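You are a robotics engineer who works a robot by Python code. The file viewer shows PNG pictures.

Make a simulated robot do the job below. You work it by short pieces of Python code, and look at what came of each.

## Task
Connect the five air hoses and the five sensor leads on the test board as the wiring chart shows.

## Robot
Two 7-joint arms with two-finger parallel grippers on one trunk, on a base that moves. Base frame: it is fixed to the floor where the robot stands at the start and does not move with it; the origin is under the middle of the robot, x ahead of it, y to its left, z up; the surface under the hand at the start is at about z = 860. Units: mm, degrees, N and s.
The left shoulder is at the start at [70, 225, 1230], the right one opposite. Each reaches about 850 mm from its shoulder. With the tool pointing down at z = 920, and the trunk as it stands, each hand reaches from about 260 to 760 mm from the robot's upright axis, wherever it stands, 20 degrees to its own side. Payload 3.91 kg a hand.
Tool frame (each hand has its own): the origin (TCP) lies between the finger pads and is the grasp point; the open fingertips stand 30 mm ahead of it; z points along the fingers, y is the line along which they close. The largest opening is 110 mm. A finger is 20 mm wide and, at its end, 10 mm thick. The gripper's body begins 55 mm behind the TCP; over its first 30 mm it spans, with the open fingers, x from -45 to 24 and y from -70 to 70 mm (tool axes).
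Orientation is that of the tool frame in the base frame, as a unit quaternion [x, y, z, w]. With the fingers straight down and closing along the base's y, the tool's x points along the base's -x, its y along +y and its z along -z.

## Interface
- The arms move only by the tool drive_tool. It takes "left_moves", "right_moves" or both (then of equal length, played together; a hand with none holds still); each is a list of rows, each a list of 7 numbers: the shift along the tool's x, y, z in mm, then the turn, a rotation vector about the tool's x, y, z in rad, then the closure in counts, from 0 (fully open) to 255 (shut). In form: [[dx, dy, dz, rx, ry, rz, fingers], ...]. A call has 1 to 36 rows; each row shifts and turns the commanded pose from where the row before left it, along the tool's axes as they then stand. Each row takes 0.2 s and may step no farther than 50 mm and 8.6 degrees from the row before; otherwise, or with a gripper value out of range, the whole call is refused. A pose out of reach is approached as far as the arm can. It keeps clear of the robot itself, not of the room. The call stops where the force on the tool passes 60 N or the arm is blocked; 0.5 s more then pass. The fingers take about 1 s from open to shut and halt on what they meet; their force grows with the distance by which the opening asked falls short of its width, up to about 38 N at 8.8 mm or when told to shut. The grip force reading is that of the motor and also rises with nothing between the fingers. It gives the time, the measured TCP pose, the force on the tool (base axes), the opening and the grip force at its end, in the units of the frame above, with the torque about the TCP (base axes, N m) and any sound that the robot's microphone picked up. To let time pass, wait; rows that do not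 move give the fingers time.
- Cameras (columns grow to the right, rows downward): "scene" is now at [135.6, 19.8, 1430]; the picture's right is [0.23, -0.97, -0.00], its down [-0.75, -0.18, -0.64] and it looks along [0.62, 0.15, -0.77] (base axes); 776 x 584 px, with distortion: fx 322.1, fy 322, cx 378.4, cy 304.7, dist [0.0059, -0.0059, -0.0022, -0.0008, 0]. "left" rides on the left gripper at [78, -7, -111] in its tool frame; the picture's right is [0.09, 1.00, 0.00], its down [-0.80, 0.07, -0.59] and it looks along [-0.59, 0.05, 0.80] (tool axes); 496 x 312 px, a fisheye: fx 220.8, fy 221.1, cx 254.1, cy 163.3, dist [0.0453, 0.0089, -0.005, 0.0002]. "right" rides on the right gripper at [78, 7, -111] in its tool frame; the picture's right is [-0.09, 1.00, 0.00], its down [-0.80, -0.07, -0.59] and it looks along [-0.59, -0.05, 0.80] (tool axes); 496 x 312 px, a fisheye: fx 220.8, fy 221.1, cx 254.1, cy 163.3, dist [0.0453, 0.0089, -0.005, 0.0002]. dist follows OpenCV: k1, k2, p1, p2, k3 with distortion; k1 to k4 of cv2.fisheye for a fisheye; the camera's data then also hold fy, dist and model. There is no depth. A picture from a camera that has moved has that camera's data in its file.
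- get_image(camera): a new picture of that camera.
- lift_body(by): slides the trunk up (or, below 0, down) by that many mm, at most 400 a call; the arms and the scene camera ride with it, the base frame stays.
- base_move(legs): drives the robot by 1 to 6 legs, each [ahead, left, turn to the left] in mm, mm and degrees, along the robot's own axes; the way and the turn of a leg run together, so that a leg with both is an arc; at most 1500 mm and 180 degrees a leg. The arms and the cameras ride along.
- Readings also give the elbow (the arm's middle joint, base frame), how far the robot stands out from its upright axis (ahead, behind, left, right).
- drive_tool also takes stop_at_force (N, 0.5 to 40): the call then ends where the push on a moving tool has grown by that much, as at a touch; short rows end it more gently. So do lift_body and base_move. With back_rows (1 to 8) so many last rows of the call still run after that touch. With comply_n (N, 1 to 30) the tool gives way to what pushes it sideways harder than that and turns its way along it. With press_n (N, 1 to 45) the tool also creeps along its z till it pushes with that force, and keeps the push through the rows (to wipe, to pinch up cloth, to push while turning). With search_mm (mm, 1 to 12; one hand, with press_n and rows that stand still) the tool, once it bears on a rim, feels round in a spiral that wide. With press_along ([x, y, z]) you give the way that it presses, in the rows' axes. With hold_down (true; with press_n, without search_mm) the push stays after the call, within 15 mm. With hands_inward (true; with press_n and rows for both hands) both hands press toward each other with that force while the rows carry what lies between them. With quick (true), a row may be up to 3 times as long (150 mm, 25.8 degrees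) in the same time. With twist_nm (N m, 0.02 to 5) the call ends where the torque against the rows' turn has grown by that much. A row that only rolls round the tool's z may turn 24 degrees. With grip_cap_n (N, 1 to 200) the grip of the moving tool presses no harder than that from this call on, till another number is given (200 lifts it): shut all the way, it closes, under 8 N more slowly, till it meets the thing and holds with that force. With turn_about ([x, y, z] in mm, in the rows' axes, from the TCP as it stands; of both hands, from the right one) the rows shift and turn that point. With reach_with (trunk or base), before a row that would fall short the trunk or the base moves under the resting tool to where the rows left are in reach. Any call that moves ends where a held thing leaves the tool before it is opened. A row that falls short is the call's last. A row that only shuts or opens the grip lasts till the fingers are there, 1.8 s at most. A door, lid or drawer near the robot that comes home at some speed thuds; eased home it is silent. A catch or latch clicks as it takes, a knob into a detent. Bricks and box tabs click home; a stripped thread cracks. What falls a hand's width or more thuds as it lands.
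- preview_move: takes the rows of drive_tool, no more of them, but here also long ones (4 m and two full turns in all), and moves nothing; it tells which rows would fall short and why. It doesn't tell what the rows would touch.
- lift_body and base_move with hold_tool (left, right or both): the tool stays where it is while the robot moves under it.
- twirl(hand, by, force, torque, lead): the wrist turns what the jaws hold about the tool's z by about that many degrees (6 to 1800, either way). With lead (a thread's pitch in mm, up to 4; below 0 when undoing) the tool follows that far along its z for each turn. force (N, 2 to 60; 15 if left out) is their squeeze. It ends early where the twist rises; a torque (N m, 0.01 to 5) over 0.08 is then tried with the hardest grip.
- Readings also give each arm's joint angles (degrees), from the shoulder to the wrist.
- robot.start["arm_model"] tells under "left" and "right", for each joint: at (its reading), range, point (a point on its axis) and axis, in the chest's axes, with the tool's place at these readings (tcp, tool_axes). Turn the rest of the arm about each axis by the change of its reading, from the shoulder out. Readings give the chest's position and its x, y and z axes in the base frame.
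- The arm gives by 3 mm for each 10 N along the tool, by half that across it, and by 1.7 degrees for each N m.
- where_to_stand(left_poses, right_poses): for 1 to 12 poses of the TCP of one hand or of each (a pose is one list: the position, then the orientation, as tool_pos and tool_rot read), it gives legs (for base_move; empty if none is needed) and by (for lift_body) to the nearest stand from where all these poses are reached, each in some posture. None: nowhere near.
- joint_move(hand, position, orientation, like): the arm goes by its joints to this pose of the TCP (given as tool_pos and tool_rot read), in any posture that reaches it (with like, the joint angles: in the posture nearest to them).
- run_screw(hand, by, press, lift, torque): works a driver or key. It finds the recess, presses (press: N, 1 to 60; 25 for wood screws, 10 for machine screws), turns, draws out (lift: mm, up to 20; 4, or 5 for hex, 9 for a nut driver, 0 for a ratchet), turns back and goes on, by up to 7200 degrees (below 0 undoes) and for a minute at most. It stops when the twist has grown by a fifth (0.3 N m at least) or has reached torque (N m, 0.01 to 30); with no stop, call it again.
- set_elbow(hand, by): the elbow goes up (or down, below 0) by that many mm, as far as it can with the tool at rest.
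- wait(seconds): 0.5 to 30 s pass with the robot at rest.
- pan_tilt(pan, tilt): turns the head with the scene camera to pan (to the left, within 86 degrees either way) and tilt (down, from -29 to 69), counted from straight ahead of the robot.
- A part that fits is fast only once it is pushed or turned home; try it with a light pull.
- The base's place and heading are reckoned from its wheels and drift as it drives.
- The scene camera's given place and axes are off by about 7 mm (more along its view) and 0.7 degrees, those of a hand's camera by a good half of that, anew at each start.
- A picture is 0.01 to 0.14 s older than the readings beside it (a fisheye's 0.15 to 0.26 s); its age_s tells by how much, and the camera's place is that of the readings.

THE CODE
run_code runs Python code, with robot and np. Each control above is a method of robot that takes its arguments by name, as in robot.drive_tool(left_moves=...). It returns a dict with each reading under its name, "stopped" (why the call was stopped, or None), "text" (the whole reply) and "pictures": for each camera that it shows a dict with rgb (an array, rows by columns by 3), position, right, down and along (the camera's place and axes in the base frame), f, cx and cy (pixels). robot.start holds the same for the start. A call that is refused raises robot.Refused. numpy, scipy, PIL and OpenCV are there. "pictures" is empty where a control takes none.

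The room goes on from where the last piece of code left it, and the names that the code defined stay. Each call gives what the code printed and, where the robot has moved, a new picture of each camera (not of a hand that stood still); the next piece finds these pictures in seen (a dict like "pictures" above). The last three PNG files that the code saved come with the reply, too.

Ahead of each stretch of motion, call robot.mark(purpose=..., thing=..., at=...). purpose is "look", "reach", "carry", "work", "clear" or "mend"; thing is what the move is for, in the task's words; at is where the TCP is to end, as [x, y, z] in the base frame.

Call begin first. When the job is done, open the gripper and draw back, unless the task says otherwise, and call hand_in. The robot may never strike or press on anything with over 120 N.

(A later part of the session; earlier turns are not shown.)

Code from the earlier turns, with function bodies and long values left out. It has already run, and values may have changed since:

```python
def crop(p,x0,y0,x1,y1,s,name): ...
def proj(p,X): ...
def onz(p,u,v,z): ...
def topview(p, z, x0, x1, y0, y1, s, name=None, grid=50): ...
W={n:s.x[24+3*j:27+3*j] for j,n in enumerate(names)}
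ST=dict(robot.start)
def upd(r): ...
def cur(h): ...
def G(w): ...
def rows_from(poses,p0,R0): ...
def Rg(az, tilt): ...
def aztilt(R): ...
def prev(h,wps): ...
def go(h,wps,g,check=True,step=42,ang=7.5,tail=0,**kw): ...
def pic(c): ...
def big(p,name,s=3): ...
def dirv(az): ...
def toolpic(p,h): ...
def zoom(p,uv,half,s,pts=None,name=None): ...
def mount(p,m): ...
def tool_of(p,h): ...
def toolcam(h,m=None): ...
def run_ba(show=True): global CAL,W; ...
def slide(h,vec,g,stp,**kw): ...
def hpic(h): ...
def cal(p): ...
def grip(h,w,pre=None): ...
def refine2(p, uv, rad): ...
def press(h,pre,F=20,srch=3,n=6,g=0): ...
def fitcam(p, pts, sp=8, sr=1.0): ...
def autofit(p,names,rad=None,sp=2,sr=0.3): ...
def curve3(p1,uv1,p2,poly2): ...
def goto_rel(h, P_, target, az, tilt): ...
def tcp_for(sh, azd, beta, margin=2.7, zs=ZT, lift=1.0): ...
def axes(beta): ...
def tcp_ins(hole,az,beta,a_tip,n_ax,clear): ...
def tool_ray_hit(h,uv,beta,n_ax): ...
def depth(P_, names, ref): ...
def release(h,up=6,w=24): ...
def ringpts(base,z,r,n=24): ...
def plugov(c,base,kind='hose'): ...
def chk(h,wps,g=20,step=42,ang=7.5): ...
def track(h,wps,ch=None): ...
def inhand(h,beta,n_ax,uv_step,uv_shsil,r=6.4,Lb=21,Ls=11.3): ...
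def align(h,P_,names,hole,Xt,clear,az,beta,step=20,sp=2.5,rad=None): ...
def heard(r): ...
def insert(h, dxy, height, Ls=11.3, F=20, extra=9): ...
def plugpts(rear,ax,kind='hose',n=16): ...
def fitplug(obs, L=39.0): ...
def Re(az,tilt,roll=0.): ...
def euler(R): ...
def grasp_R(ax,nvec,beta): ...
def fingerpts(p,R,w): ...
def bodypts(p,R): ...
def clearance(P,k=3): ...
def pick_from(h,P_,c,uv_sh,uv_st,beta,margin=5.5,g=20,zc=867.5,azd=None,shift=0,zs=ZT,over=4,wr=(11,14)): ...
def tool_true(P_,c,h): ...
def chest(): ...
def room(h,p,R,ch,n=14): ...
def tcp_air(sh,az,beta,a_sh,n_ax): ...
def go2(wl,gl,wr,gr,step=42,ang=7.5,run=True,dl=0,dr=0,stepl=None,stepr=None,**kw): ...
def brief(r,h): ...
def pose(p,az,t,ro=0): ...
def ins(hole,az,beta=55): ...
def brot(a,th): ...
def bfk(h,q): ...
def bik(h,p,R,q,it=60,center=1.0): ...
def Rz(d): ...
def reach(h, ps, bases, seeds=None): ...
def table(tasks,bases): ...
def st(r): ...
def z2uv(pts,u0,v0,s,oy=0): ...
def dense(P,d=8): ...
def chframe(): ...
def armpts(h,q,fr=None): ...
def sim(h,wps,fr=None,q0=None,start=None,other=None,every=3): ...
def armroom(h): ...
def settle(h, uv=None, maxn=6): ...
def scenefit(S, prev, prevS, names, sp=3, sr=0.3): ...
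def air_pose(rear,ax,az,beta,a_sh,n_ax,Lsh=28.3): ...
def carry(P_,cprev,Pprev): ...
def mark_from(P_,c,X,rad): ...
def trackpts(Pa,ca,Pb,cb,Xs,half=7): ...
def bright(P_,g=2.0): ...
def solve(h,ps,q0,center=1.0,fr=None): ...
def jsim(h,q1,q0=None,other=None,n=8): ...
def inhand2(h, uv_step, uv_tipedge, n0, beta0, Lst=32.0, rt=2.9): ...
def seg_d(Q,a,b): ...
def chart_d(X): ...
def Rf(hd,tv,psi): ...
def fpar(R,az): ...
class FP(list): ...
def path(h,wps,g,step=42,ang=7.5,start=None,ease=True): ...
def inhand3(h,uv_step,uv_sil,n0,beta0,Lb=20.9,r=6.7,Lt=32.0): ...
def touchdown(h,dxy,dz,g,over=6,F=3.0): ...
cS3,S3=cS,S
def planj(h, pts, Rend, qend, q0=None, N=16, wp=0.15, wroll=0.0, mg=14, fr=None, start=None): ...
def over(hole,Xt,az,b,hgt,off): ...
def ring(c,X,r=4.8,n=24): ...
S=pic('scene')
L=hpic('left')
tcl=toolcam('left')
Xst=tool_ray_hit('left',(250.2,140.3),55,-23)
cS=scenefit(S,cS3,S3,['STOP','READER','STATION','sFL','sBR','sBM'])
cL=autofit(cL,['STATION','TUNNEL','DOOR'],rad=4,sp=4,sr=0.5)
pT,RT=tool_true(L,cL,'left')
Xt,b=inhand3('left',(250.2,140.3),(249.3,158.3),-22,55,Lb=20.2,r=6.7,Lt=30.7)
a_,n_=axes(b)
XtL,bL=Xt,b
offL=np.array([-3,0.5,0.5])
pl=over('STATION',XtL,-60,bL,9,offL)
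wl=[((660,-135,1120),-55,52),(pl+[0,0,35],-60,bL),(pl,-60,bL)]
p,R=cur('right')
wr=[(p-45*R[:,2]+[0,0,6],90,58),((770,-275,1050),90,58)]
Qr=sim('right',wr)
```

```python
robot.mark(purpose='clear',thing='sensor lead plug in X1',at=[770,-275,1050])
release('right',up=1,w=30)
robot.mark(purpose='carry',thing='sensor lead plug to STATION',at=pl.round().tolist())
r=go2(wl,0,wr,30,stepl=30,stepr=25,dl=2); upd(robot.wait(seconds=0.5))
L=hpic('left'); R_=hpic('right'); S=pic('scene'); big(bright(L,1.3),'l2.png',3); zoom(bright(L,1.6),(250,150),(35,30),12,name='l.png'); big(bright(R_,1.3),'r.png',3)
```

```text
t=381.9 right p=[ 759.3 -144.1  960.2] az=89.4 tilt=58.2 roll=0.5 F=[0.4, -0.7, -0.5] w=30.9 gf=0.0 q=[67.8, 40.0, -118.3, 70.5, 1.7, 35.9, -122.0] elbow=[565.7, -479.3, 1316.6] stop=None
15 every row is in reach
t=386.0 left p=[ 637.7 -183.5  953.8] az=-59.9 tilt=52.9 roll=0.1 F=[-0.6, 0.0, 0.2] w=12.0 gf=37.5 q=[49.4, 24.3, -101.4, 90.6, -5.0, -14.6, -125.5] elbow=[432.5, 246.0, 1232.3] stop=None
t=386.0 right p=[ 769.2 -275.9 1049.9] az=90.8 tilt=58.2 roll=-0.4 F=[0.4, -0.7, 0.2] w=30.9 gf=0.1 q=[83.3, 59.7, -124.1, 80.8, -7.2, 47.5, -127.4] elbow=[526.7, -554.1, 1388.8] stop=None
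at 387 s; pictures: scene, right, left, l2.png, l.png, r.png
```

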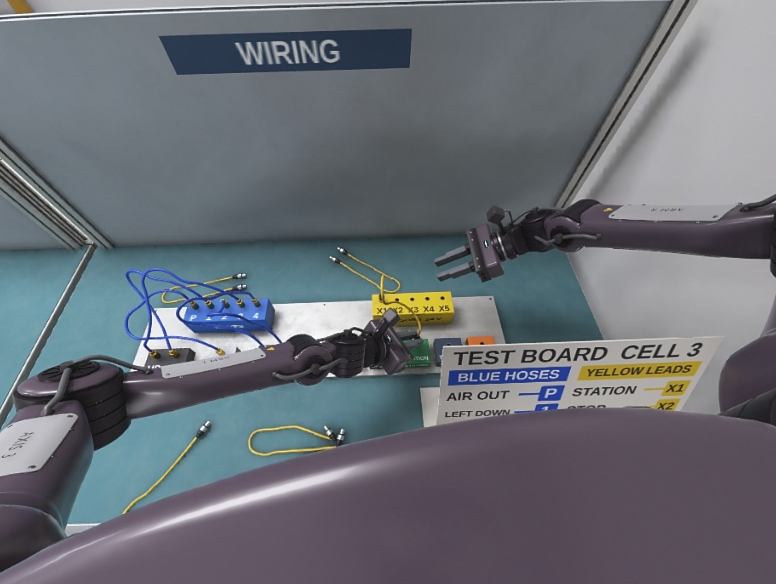

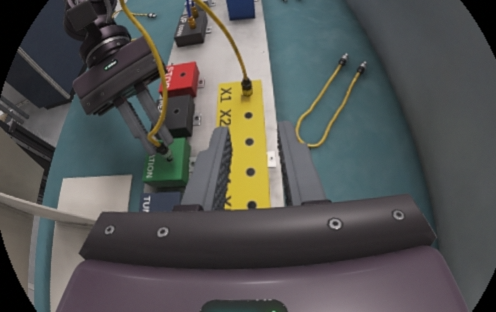

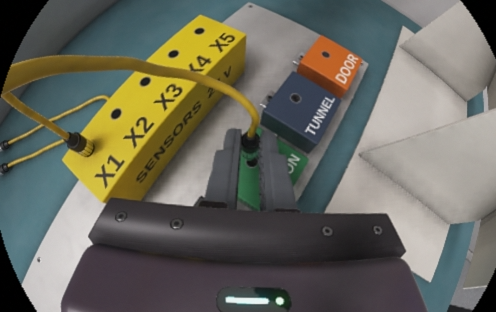

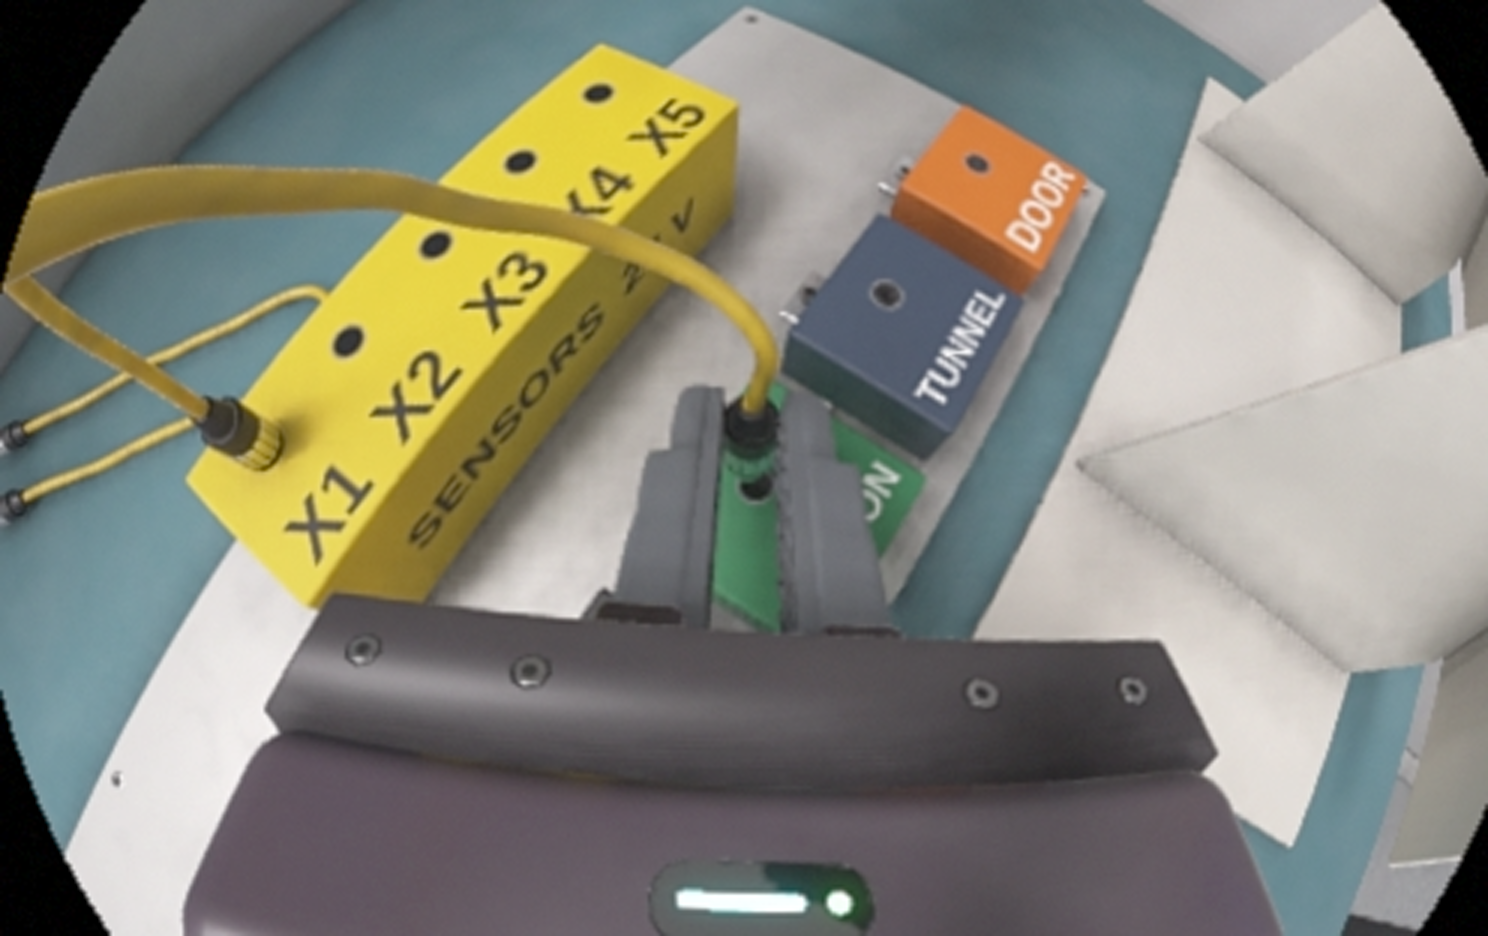

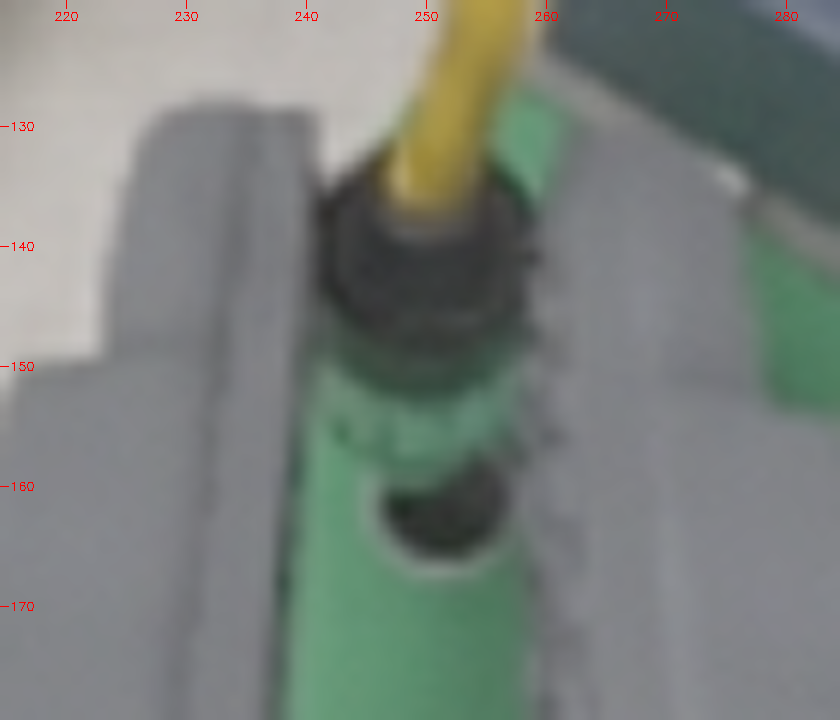

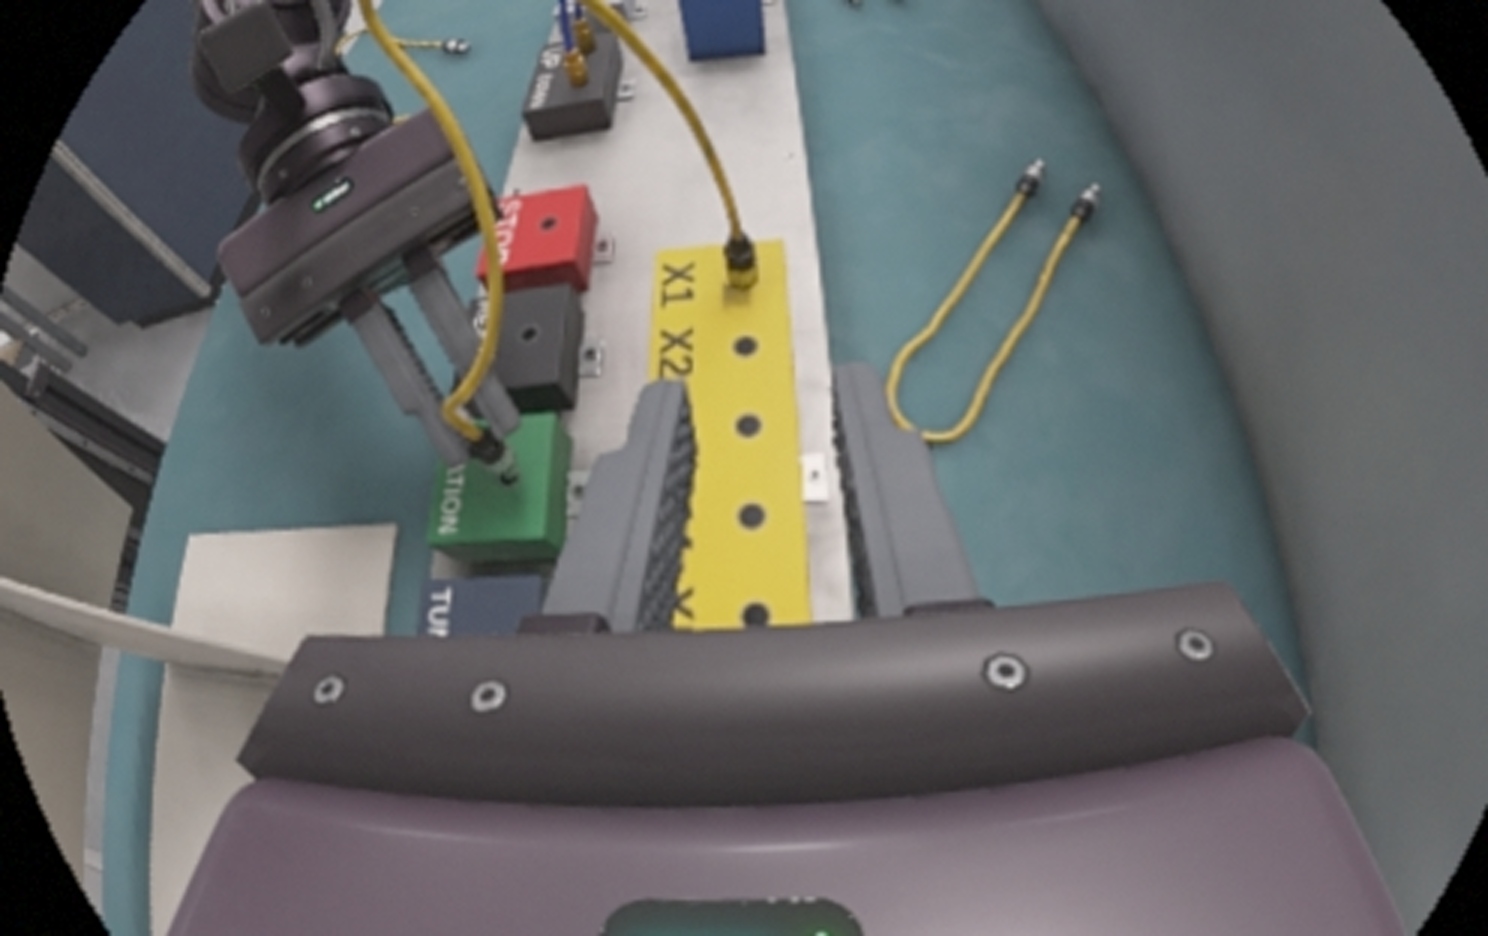

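```python
cL=autofit(cal(L),['X2','X3','X4','X5','TUNNEL','DOOR'],rad=7,sp=5,sr=0.6); cL=autofit(cL,['X2','X3','X4','X5','TUNNEL','DOOR']); print(proj(cL,W['STATION']))
pts=[(W[n],*refine2(L,proj(cL,W[n]),6)) for n in('X2','X3','X4','X5','TUNNEL','DOOR')]
cL=fitcam(cL,pts+[(W['STATION'],251.4,161.1)]*3,2,0.3)
XtL,bL=inhand2('left',(250.1,140.3),(249.0,160.0),-22,55,Lst=30.7,rt=4.3); print(XtL)
pT,RT=tool_true(L,cL,'left'); tip=pT+RT@XtL; print('tip',tip,'hole - tip',W['STATION']-tip,'off',cur('left')[0]-pT)
cR=autofit(cal(R_),['X2','X3','X4','STOP','READER'],rad=5,sp=4,sr=0.6); cR=autofit(cR,['X2','X3','X4','STOP','READER'])
a_,n_=axes(bL); pp=pT+plugpts(XtL-38*a_,a_,'lead',10)@RT.T
zoom(bright(R_,1.5),(165,152),(20,18),22,pts=np.vstack([proj(cR,pp[[*range(0,10),*range(30,40),*range(50,60)]]),ring(cR,W['STATION'],4.6,12)]),name='r.png');zoom(bright(R_,1.5),(165,152),(20,18),22,name='r2.png')
```

```text
cam fix [ 5.88 -1.84 -0.24  0.05 -0.06  0.25] res [0.1, 0.0, 0.0, 0.1, 0.1, 0.1]
  cam fix [ 0.03 -0.09  0.05  0.02  0.02  0.01] res [0.1, 0.0, 0.0, 0.1, 0.1, 0.0]
[251.18095895 160.89507258]
  cam fix [ 0.37  0.05 -0.11 -0.02  0.05 -0.04] res [0.1, 0.0, 0.0, 0.1, 0.3, 0.0, 0.1, 0.1, 0.1]
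beta 54.0 step a 12.5 n -21.8 y [0.4 1. ]
[-22.15411688   0.96250685  43.02359804]
tip [ 653.44021987 -202.87660869  911.46479543] hole - tip [-3.64152823  0.42993207 -8.71334731] off [-5.80647498  0.98796454 -1.30226558]
  cam fix [ 4.8  -2.04  1.32  0.13 -0.04  0.17] res [0.1, 0.1, 0.0, 0.1, 0.0]
  cam fix [ 0.12 -0.09  0.01  0.02  0.01  0.02] res [0.1, 0.0, 0.0, 0.1, 0.0]
at 387 s; pictures: r.png, r2.png
```

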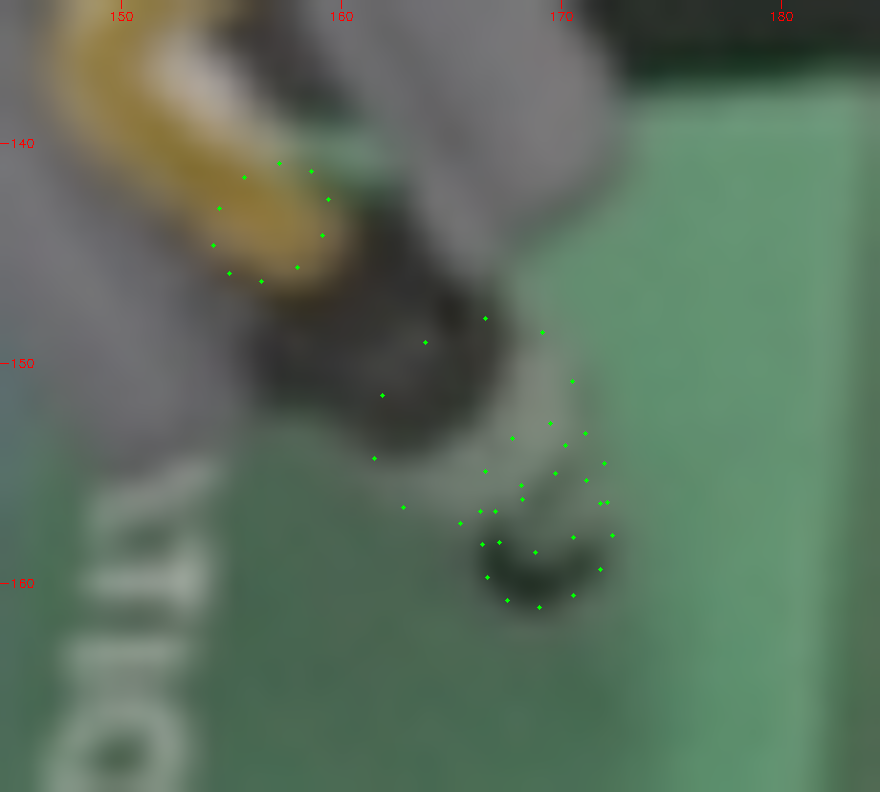

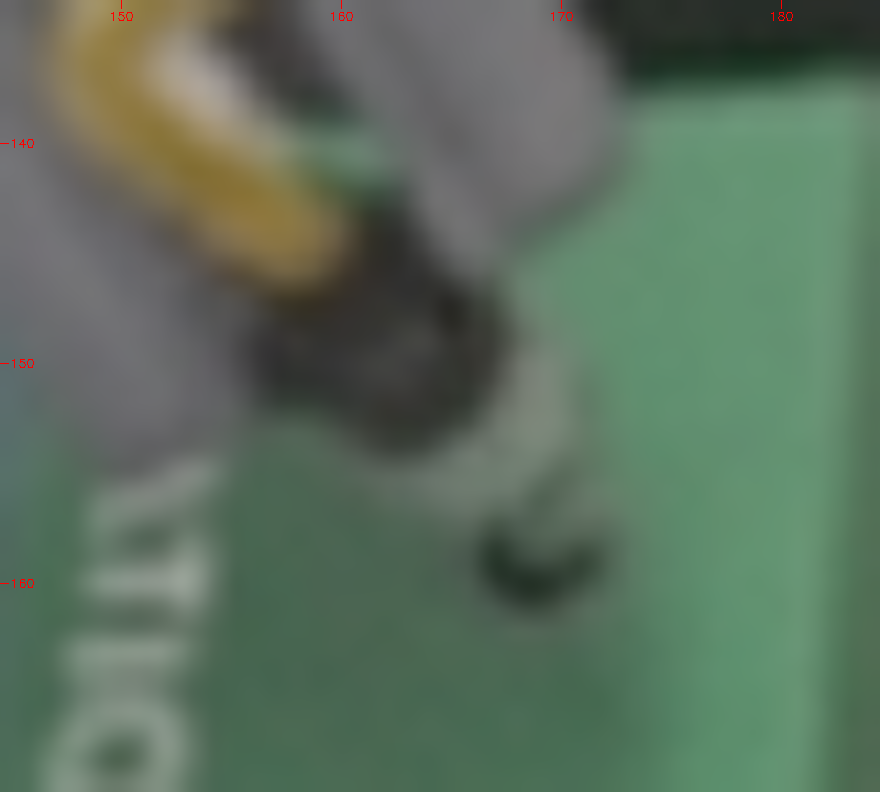

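```python
robot.mark(purpose='work',thing='sensor lead plug into STATION',at=(cur('left')[0]+[-3.5,0.5,-19]).round().tolist())
ok=insert('left',(-3.5,0.5),8.7,Ls=10.5); print(ok)
L=hpic('left'); R_=hpic('right'); S=pic('scene'); zoom(bright(L,1.6),(250,150),(35,30),12,name='l.png'); zoom(bright(R_,1.5),(165,152),(20,18),22,name='r.png')
```

```text
t=389.1 left p=[ 632.9 -182.1  940.9] az=-59.8 tilt=53.2 roll=-0.3 F=[0.4, -1.7, 0.0] w=12.0 gf=37.9 q=[48.1, 23.8, -102.1, 88.7, -3.3, -13.3, -126.5] elbow=[430.4, 242.8, 1225.3] stop=stopped in row 10 (left hand): the force on the tool changed by as much as was asked; the commanded pose now lies on the row's line, as far along as the tool got
   > stopped in row 10 (left hand): the force on the tool changed by as much as was asked; the commanded pose now lies on the row's line, as far along as the tool got
tip depth 4.2
t=391.6 left p=[ 633.9 -182.   935.9] az=-59.8 tilt=53.6 roll=-0.3 F=[-1.6, -0.3, 0.9] w=12.0 gf=38.2 q=[47.5, 23.3, -102.3, 87.4, -2.5, -12.3, -127.0] elbow=[430.2, 239.1, 1224.6] stop=stopped in row 9 (left hand): the force on the tool changed by as much as was asked; the commanded pose now lies on the row's line, as far along as the tool got
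   > heard: snap
   > stopped in row 9 (left hand): the force on the tool changed by as much as was asked; the commanded pose now lies on the row's line, as far along as the tool got
tip depth 9.2
True
at 392 s; pictures: scene, left, l.png, r.png
```

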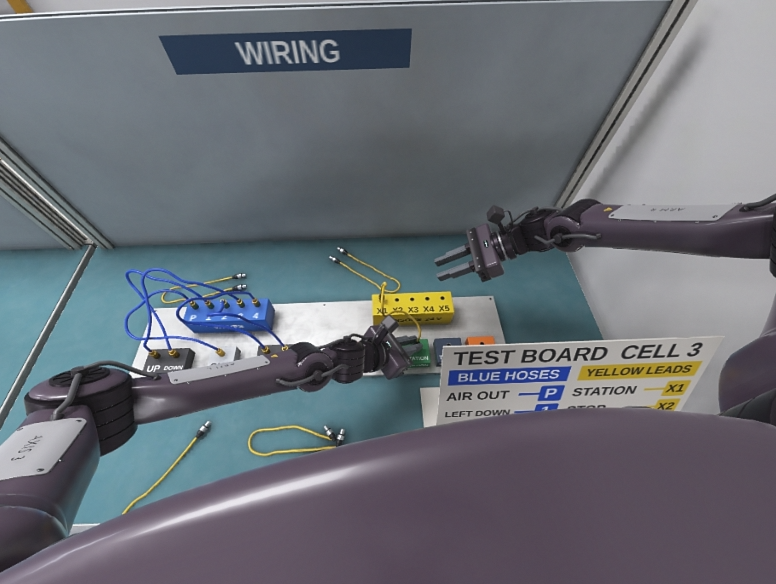

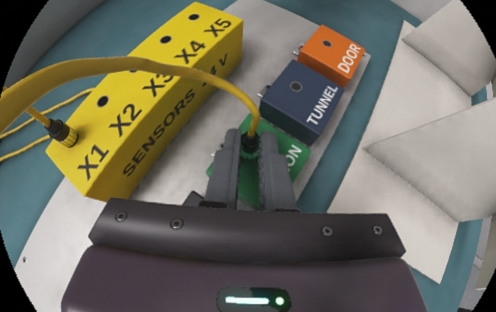

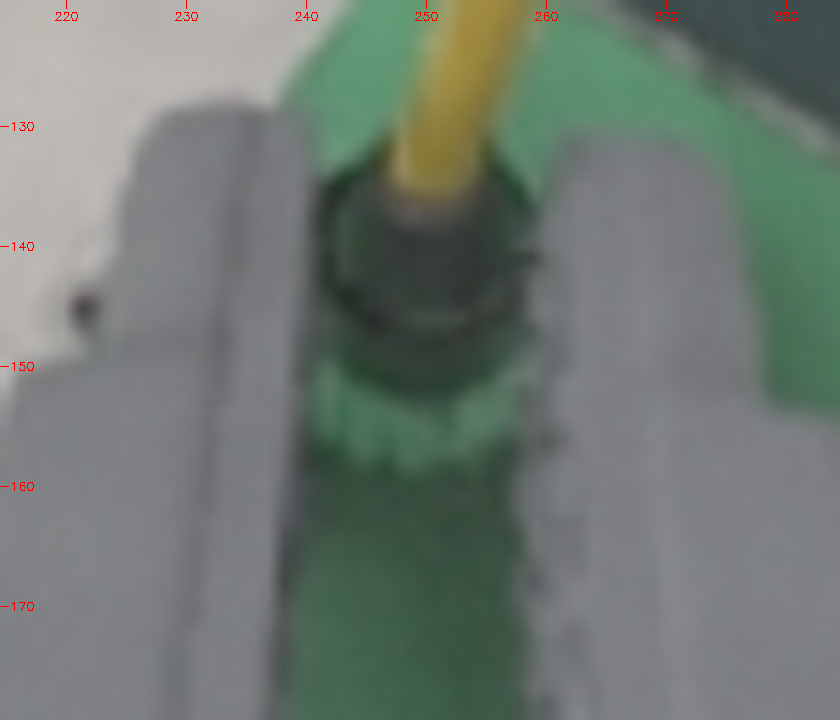

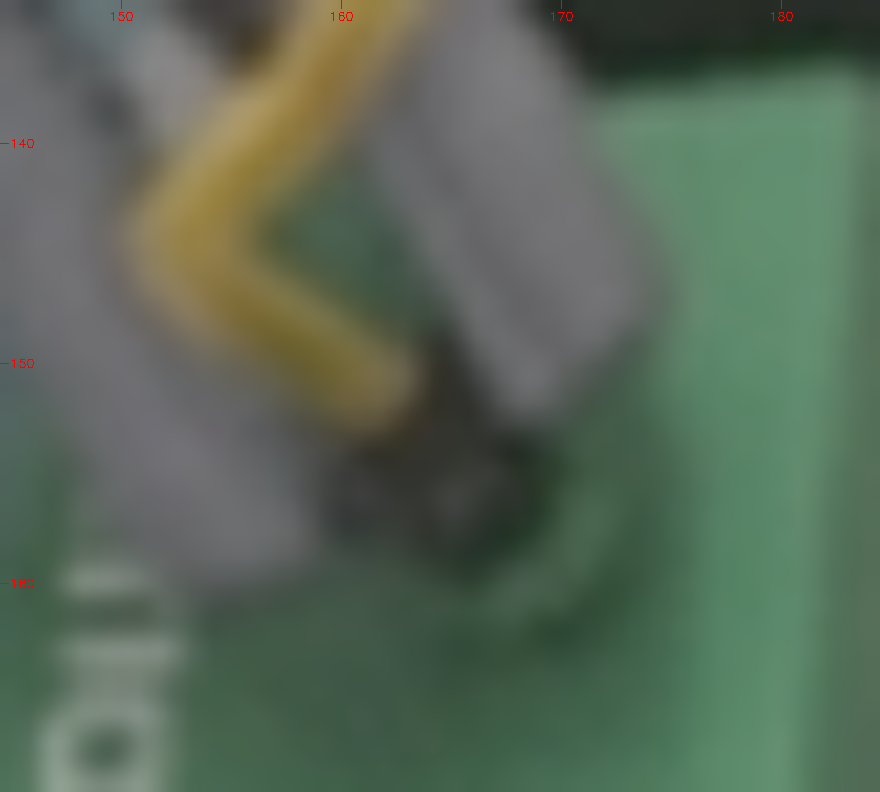

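```python
S=pic('scene'); cS=scenefit(S,cS3,S3,['X3','X4','X5','sFL','sBR','sBM'])
topview(dict(cS,rgb=bright(S,1.3)['rgb']),867.7,330,560,-80,340,3.2,name='s.png',grid=20)
cR=autofit(cal(R_),['X2','X3','X4','STOP'],rad=5,sp=4,sr=0.6)
topview(dict(cR,rgb=bright(R_,1.3)['rgb']),867.7,330,560,-80,340,3.2,name='r.png',grid=20)
zoom(bright(S,1.4),(335,435),(22,18),20,name='s2.png')
```

```text
cam fix [ 3.25 -7.27  4.25 -0.09  0.54  1.15] res [0.6, 0.2, 0.3, 0.1, 0.9, 2.0]
  cam fix [ 0.42  0.85  0.93 -0.05  0.05 -0.04] res [0.5, 0.2, 0.2, 0.1, 1.2, 1.3]
  cam fix [ 5.57 -2.39  0.79  0.09 -0.02  0.16] res [0.1, 0.0, 0.0, 0.1]
at 392 s; pictures: s.png, r.png, s2.png
```

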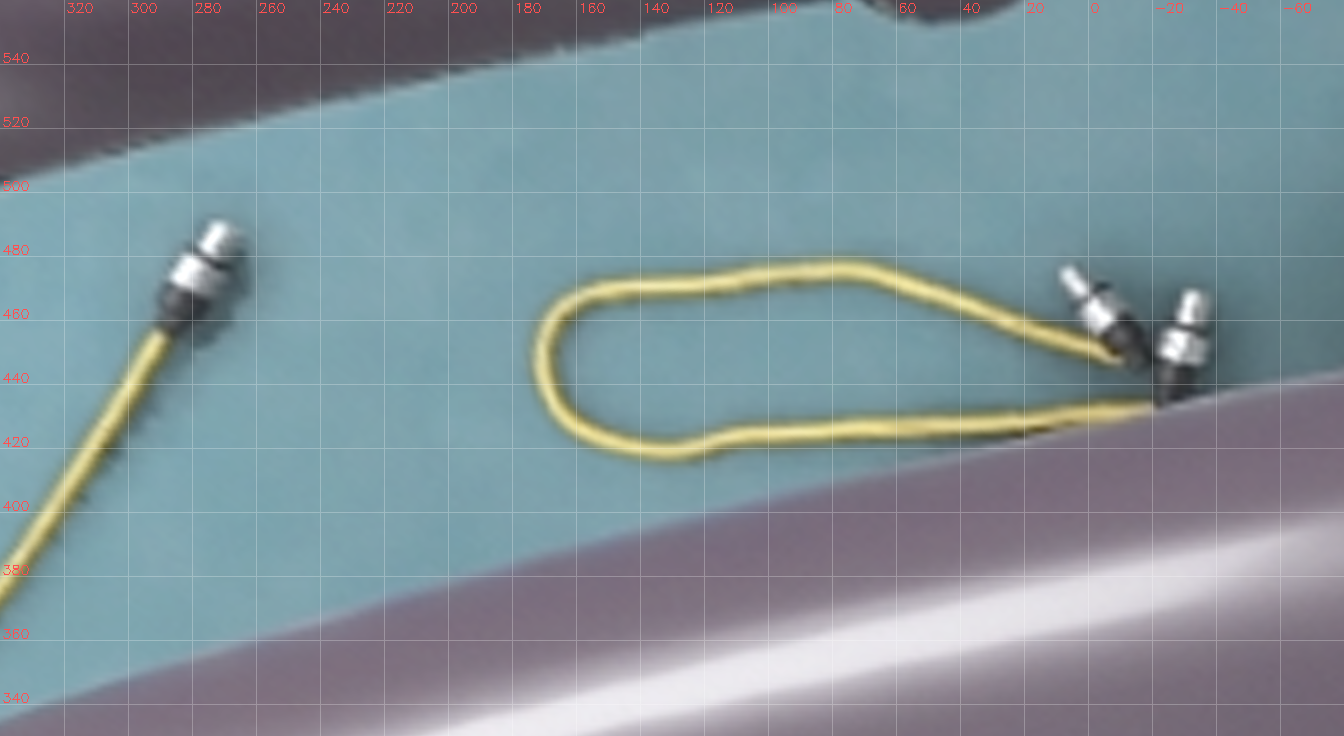

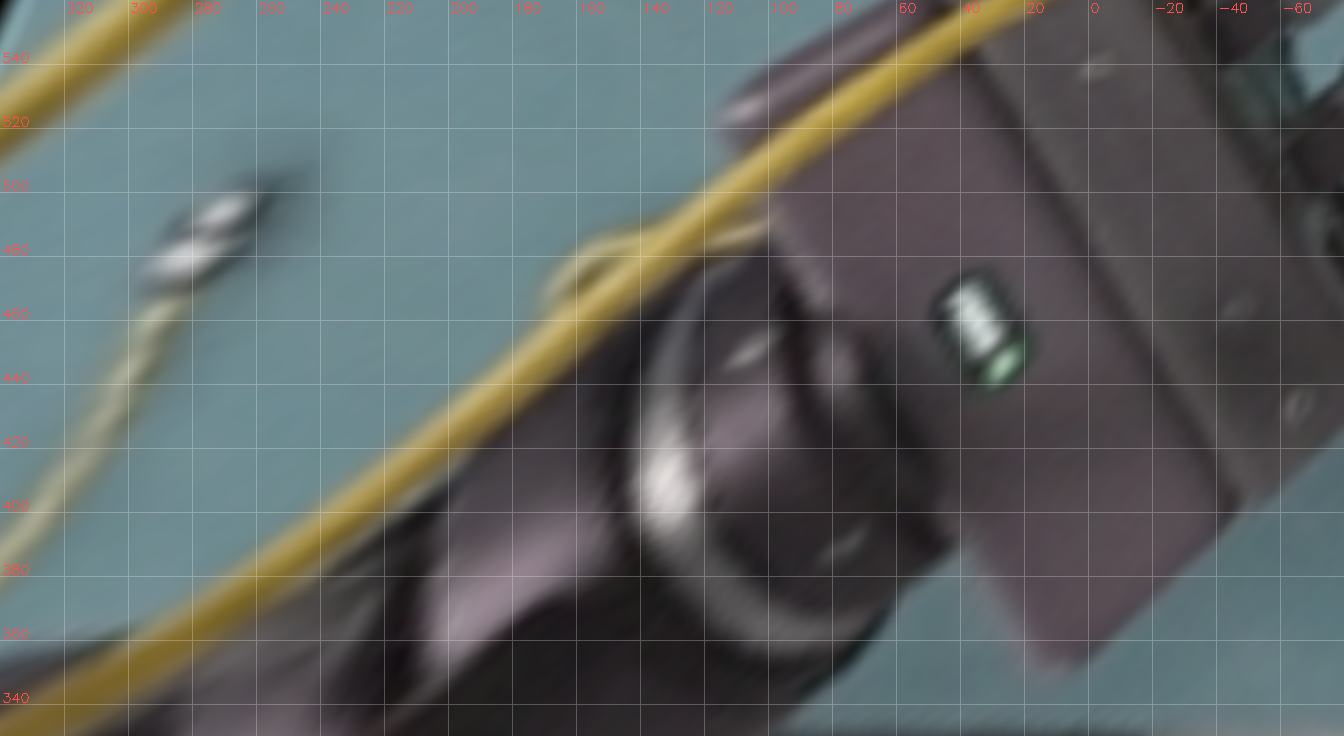

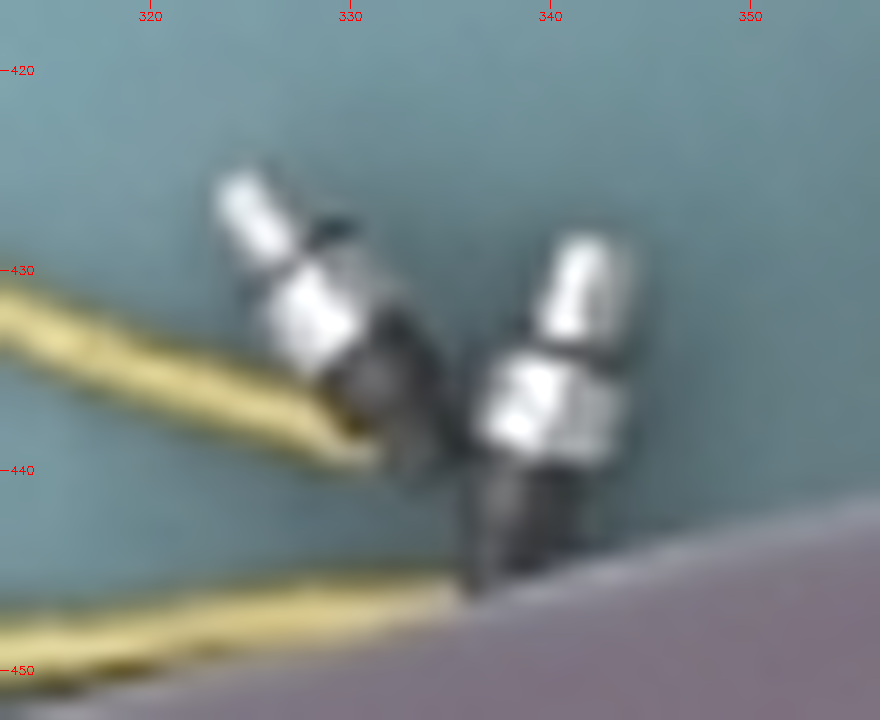

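```python
zoom(bright(S,1.3),(203,428),(16,16),24,name='s.png')
cS=scenefit(S,cS3,S3,['X3','X4','X5','sFL','sBR'])
print(onz(cS,197.8,436.5,867.7),onz(cS,208.3,420.8,867.7))
sh=np.array([466,288,867.7])+27.5*dirv(-29); tcp2,_=tcp_for(sh,-29,55,5.5); print(tcp2)
p,R=cur('left')
wl=FP([(p-55*R[:,2]+[0,0,8],-60,-60,53,28),((545,-30,1030),-10,-55,45,26),((500,150,1020),80,-42,38,24),(tcp2+[0,0,70],145,-30,35,22),(tcp2+[0,0,42],151,-29,35,22)])
Ql=sim('left',wl,other=armpts('right',np.array(ST['right_joint angles']))); chk('left',wl)
```

```text
cam fix [-0.4  -6.48  3.25 -0.11  0.25  1.13] res [0.4, 0.1, 0.1, 0.2, 1.2]
  cam fix [ 0.11  0.41  0.56 -0.04  0.02 -0.04] res [0.4, 0.1, 0.1, 0.1, 1.4]
[457.3386313  285.26033662 867.7       ] [490.46085383 270.48978249 867.7       ]
[463.74377722 289.25064471 891.73674926]
2 [ 593. -112.  997.] [  50.   42. -100.  110.   -7.  -18. -122.] err 0.0 elb [ 396.  320. 1264.] chart 105 wall 394 hoses 129 other 189.0
5 [ 564.  -69. 1022.] [  46.   53.  -94.  121.  -14.  -22. -102.] err 0.0 elb [ 352.  354. 1281.] chart 126 wall 424 hoses 134 other 236.0
8 [ 545.  -30. 1030.] [ 42.  61. -88. 127. -17. -23. -82.] err 0.0 elb [ 315.  374. 1298.] chart 158 wall 434 hoses 125 other 272.0
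11 [ 531.   16. 1029.] [ 37.  70. -84. 130. -18. -21. -63.] err 0.0 elb [ 278.  390. 1323.] chart 191 wall 451 hoses 89 other 316.0
14 [ 520.   61. 1027.] [ 34.  78. -82. 131. -16. -17. -43.] err 0.0 elb [ 249.  399. 1351.] chart 229 wall 470 hoses 91 other 334.0
17 [ 511.  105. 1024.] [ 31.  85. -80. 131. -14. -13. -24.] err 0.0 elb [ 227.  403. 1380.] chart 277 wall 482 hoses 99 other 334.0
20 [ 500.  150. 1020.] [ 28.  91. -80. 130. -11.  -9.  -5.] err 0.0 elb [ 209.  404. 1408.] chart 336 wall 491 hoses 96 other 334.0
23 [ 485.  209. 1011.] [ 26.  97. -81. 126.  -7.  -2.  14.] err 0.0 elb [ 194.  401. 1436.] chart 380 wall 507 hoses 108 other 334.0
26 [470. 267. 992.] [ 24.  99. -83. 119.  -3.   4.  34.] err 0.0 elb [ 190.  399. 1446.] chart 422 wall 515 hoses 130 other 334.0
29 [464. 289. 952.] [ 21.  94. -85. 111.   2.   4.  53.] err 0.0 elb [ 200.  402. 1421.] chart 427 wall 525 hoses 142 other 334.0
30 [464. 289. 934.] [ 20.  91. -85. 108.   4.   4.  56.] err 0.0 elb [ 206.  403. 1405.] chart 427 wall 527 hoses 145 other 334.0
31 1 every row is in reach
at 392 s; pictures: scene, s.png
```

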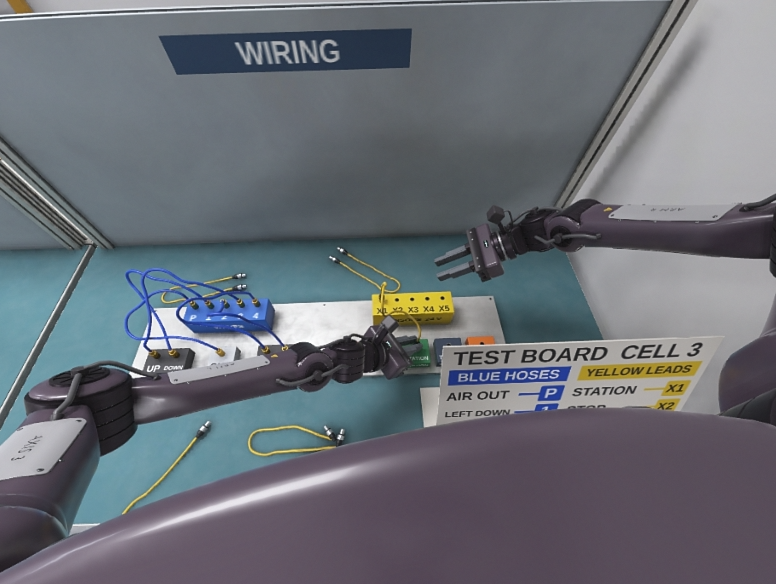

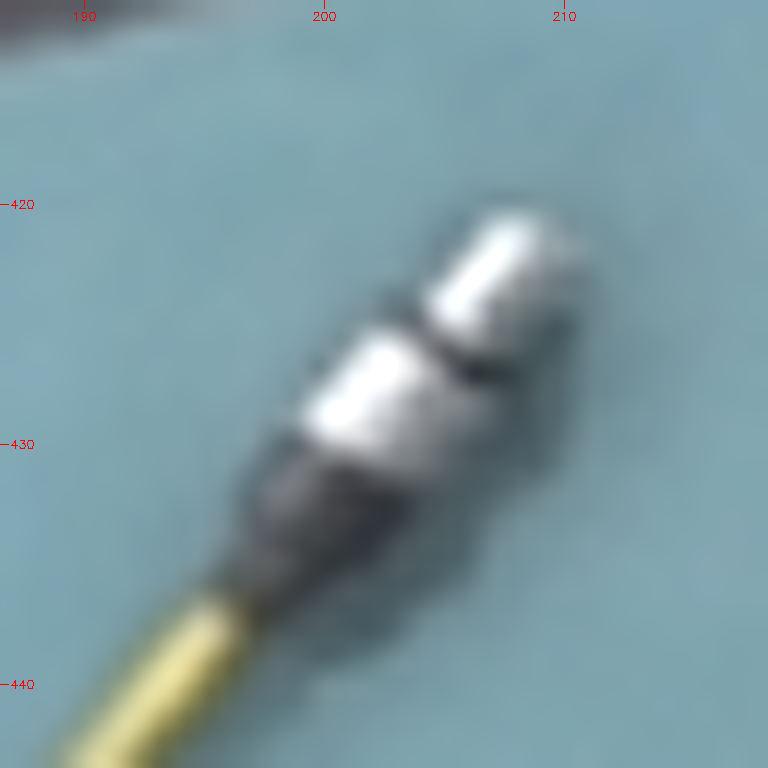

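```python
robot.mark(purpose='clear',thing='sensor lead plug in STATION',at=(p-55*R[:,2]).round().tolist())
release('left',up=1,w=28)
sh=np.array([461,287,867.7])+27.5*dirv(-28); tcp2,_=tcp_for(sh,-28,55,5.5); tcp2+=[-3,1,0]
p,R=cur('left')
wl=FP([(p-55*R[:,2]+[0,0,8],-60,-60,53,28),((545,-30,1030),-10,-55,45,26),((500,150,1020),80,-42,38,24),(tcp2+[0,0,62],145,-30,35,22),(tcp2+[0,0,30],152,-28,35,22)])
robot.mark(purpose='reach',thing='plug of sensor lead STOP-X2',at=tcp2.round().tolist())
r=go('left',wl,22,ang=8.2,tail=1)
L=hpic('left'); S=pic('scene'); R_=hpic('right'); big(bright(L,1.3),'l2.png',3); zoom(bright(L,1.4),(250,165),(45,45),9,name='l.png'); crop(S,310,240,520,390,6,'s.png')
```

```text
t=392.5 left p=[ 634.2 -181.7  936.1] az=-60.0 tilt=53.0 roll=0.2 F=[-0.3, -0.1, 0.1] w=28.2 gf=0.1 q=[47.8, 23.3, -102.3, 87.7, -3.0, -13.2, -126.9] elbow=[432.4, 242.2, 1221.9] stop=None
t=399.8 left p=[455.4 289.  920.7] az=151.7 tilt=-34.8 roll=-0.1 F=[0.5, -0.4, -0.1] w=22.2 gf=0.1 q=[31.4, 90.3, -98.1, 107.9, 5.2, 2.9, 55.6] elbow=[200.6, 404.0, 1395.7] stop=None
at 400 s; pictures: scene, left, l2.png, l.png, s.png
```

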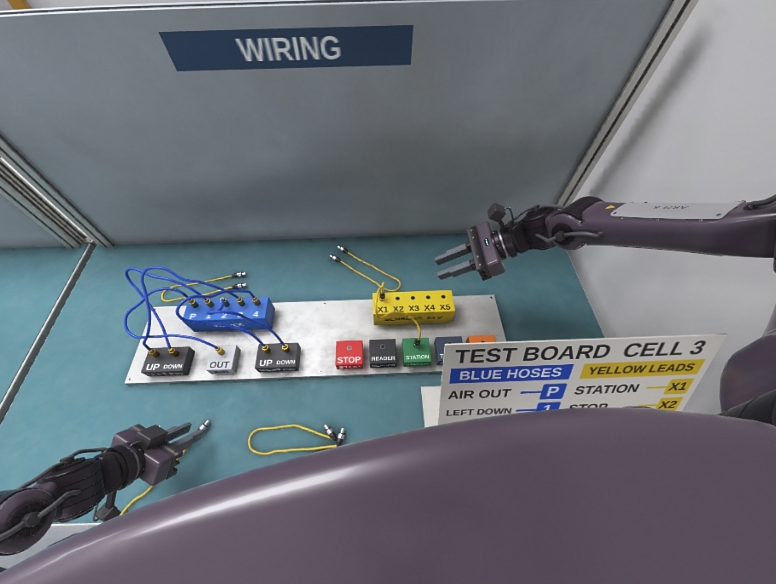

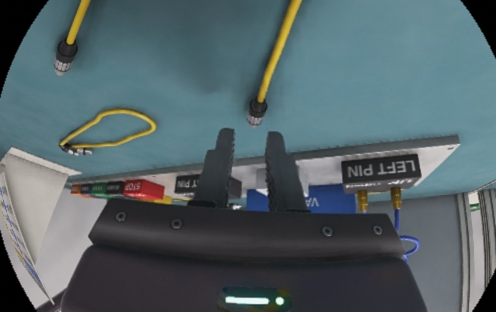

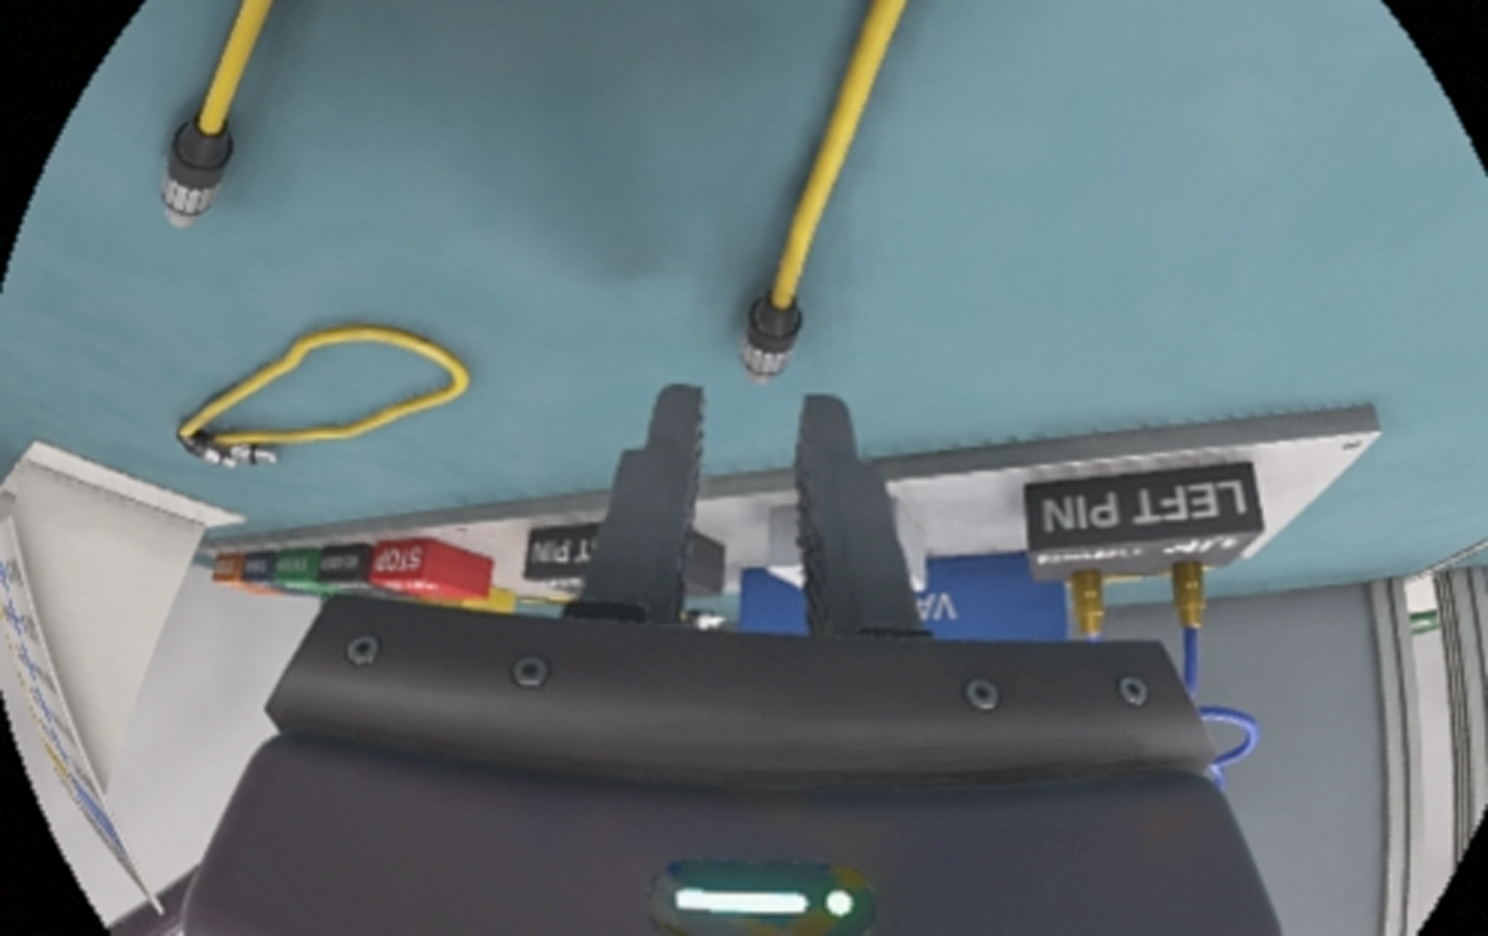

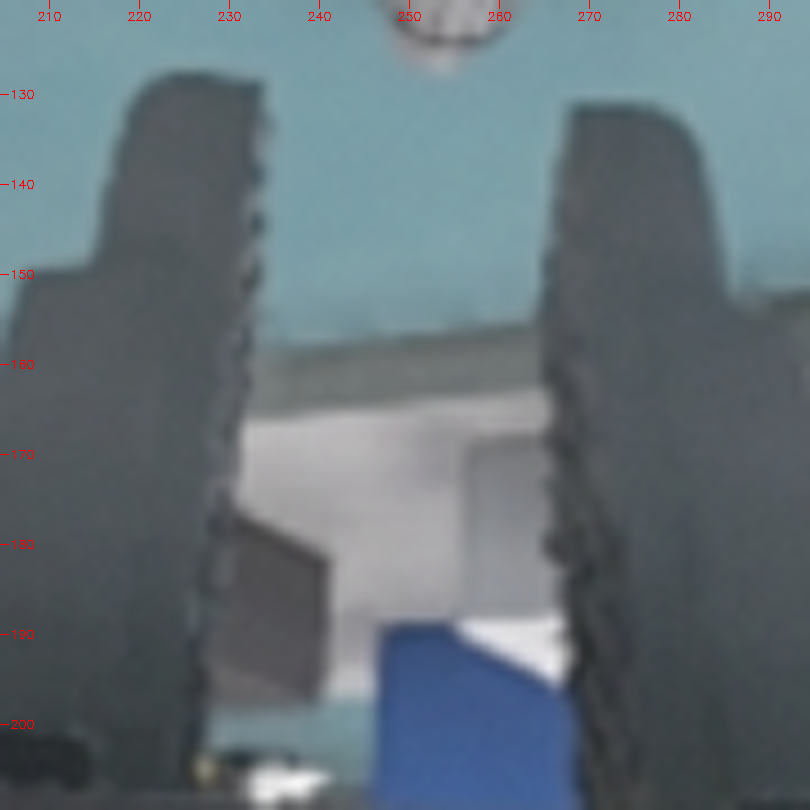

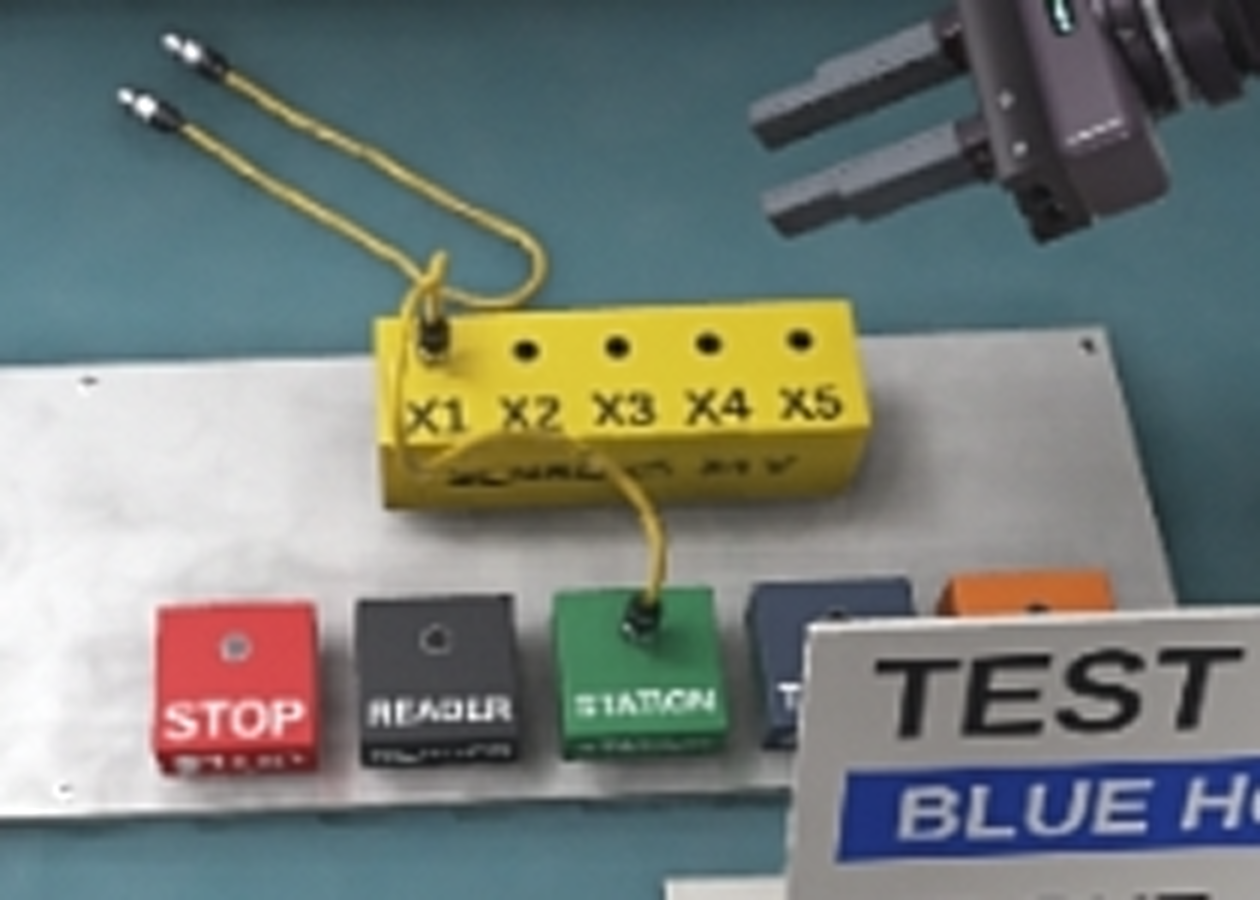

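```python
L=hpic('left'); zoom(bright(L,1.4),(257,110),(25,25),16,name='l.png'); zoom(bright(S,1.3),(195,430),(24,18),18,name='s.png')
cL=cal(L); print({n:np.round(proj(cL,X),1).tolist() for n,X in(('sFL',W['sFL']),('sFM',W['sFM']),('LU',W['LU']+[0,0,26.5]),('LD',W['LD']+[0,0,26.5]))})
zoom(bright(L,1.4),(405,175),(60,40),8,name='l2.png')
```

```text
{'sFL': [447.3, 151.5], 'sFM': [154.5, 177.5], 'LU': [394.6, 208.0], 'LD': [360.5, 210.5]}
at 400 s; pictures: l.png, s.png, l2.png
```

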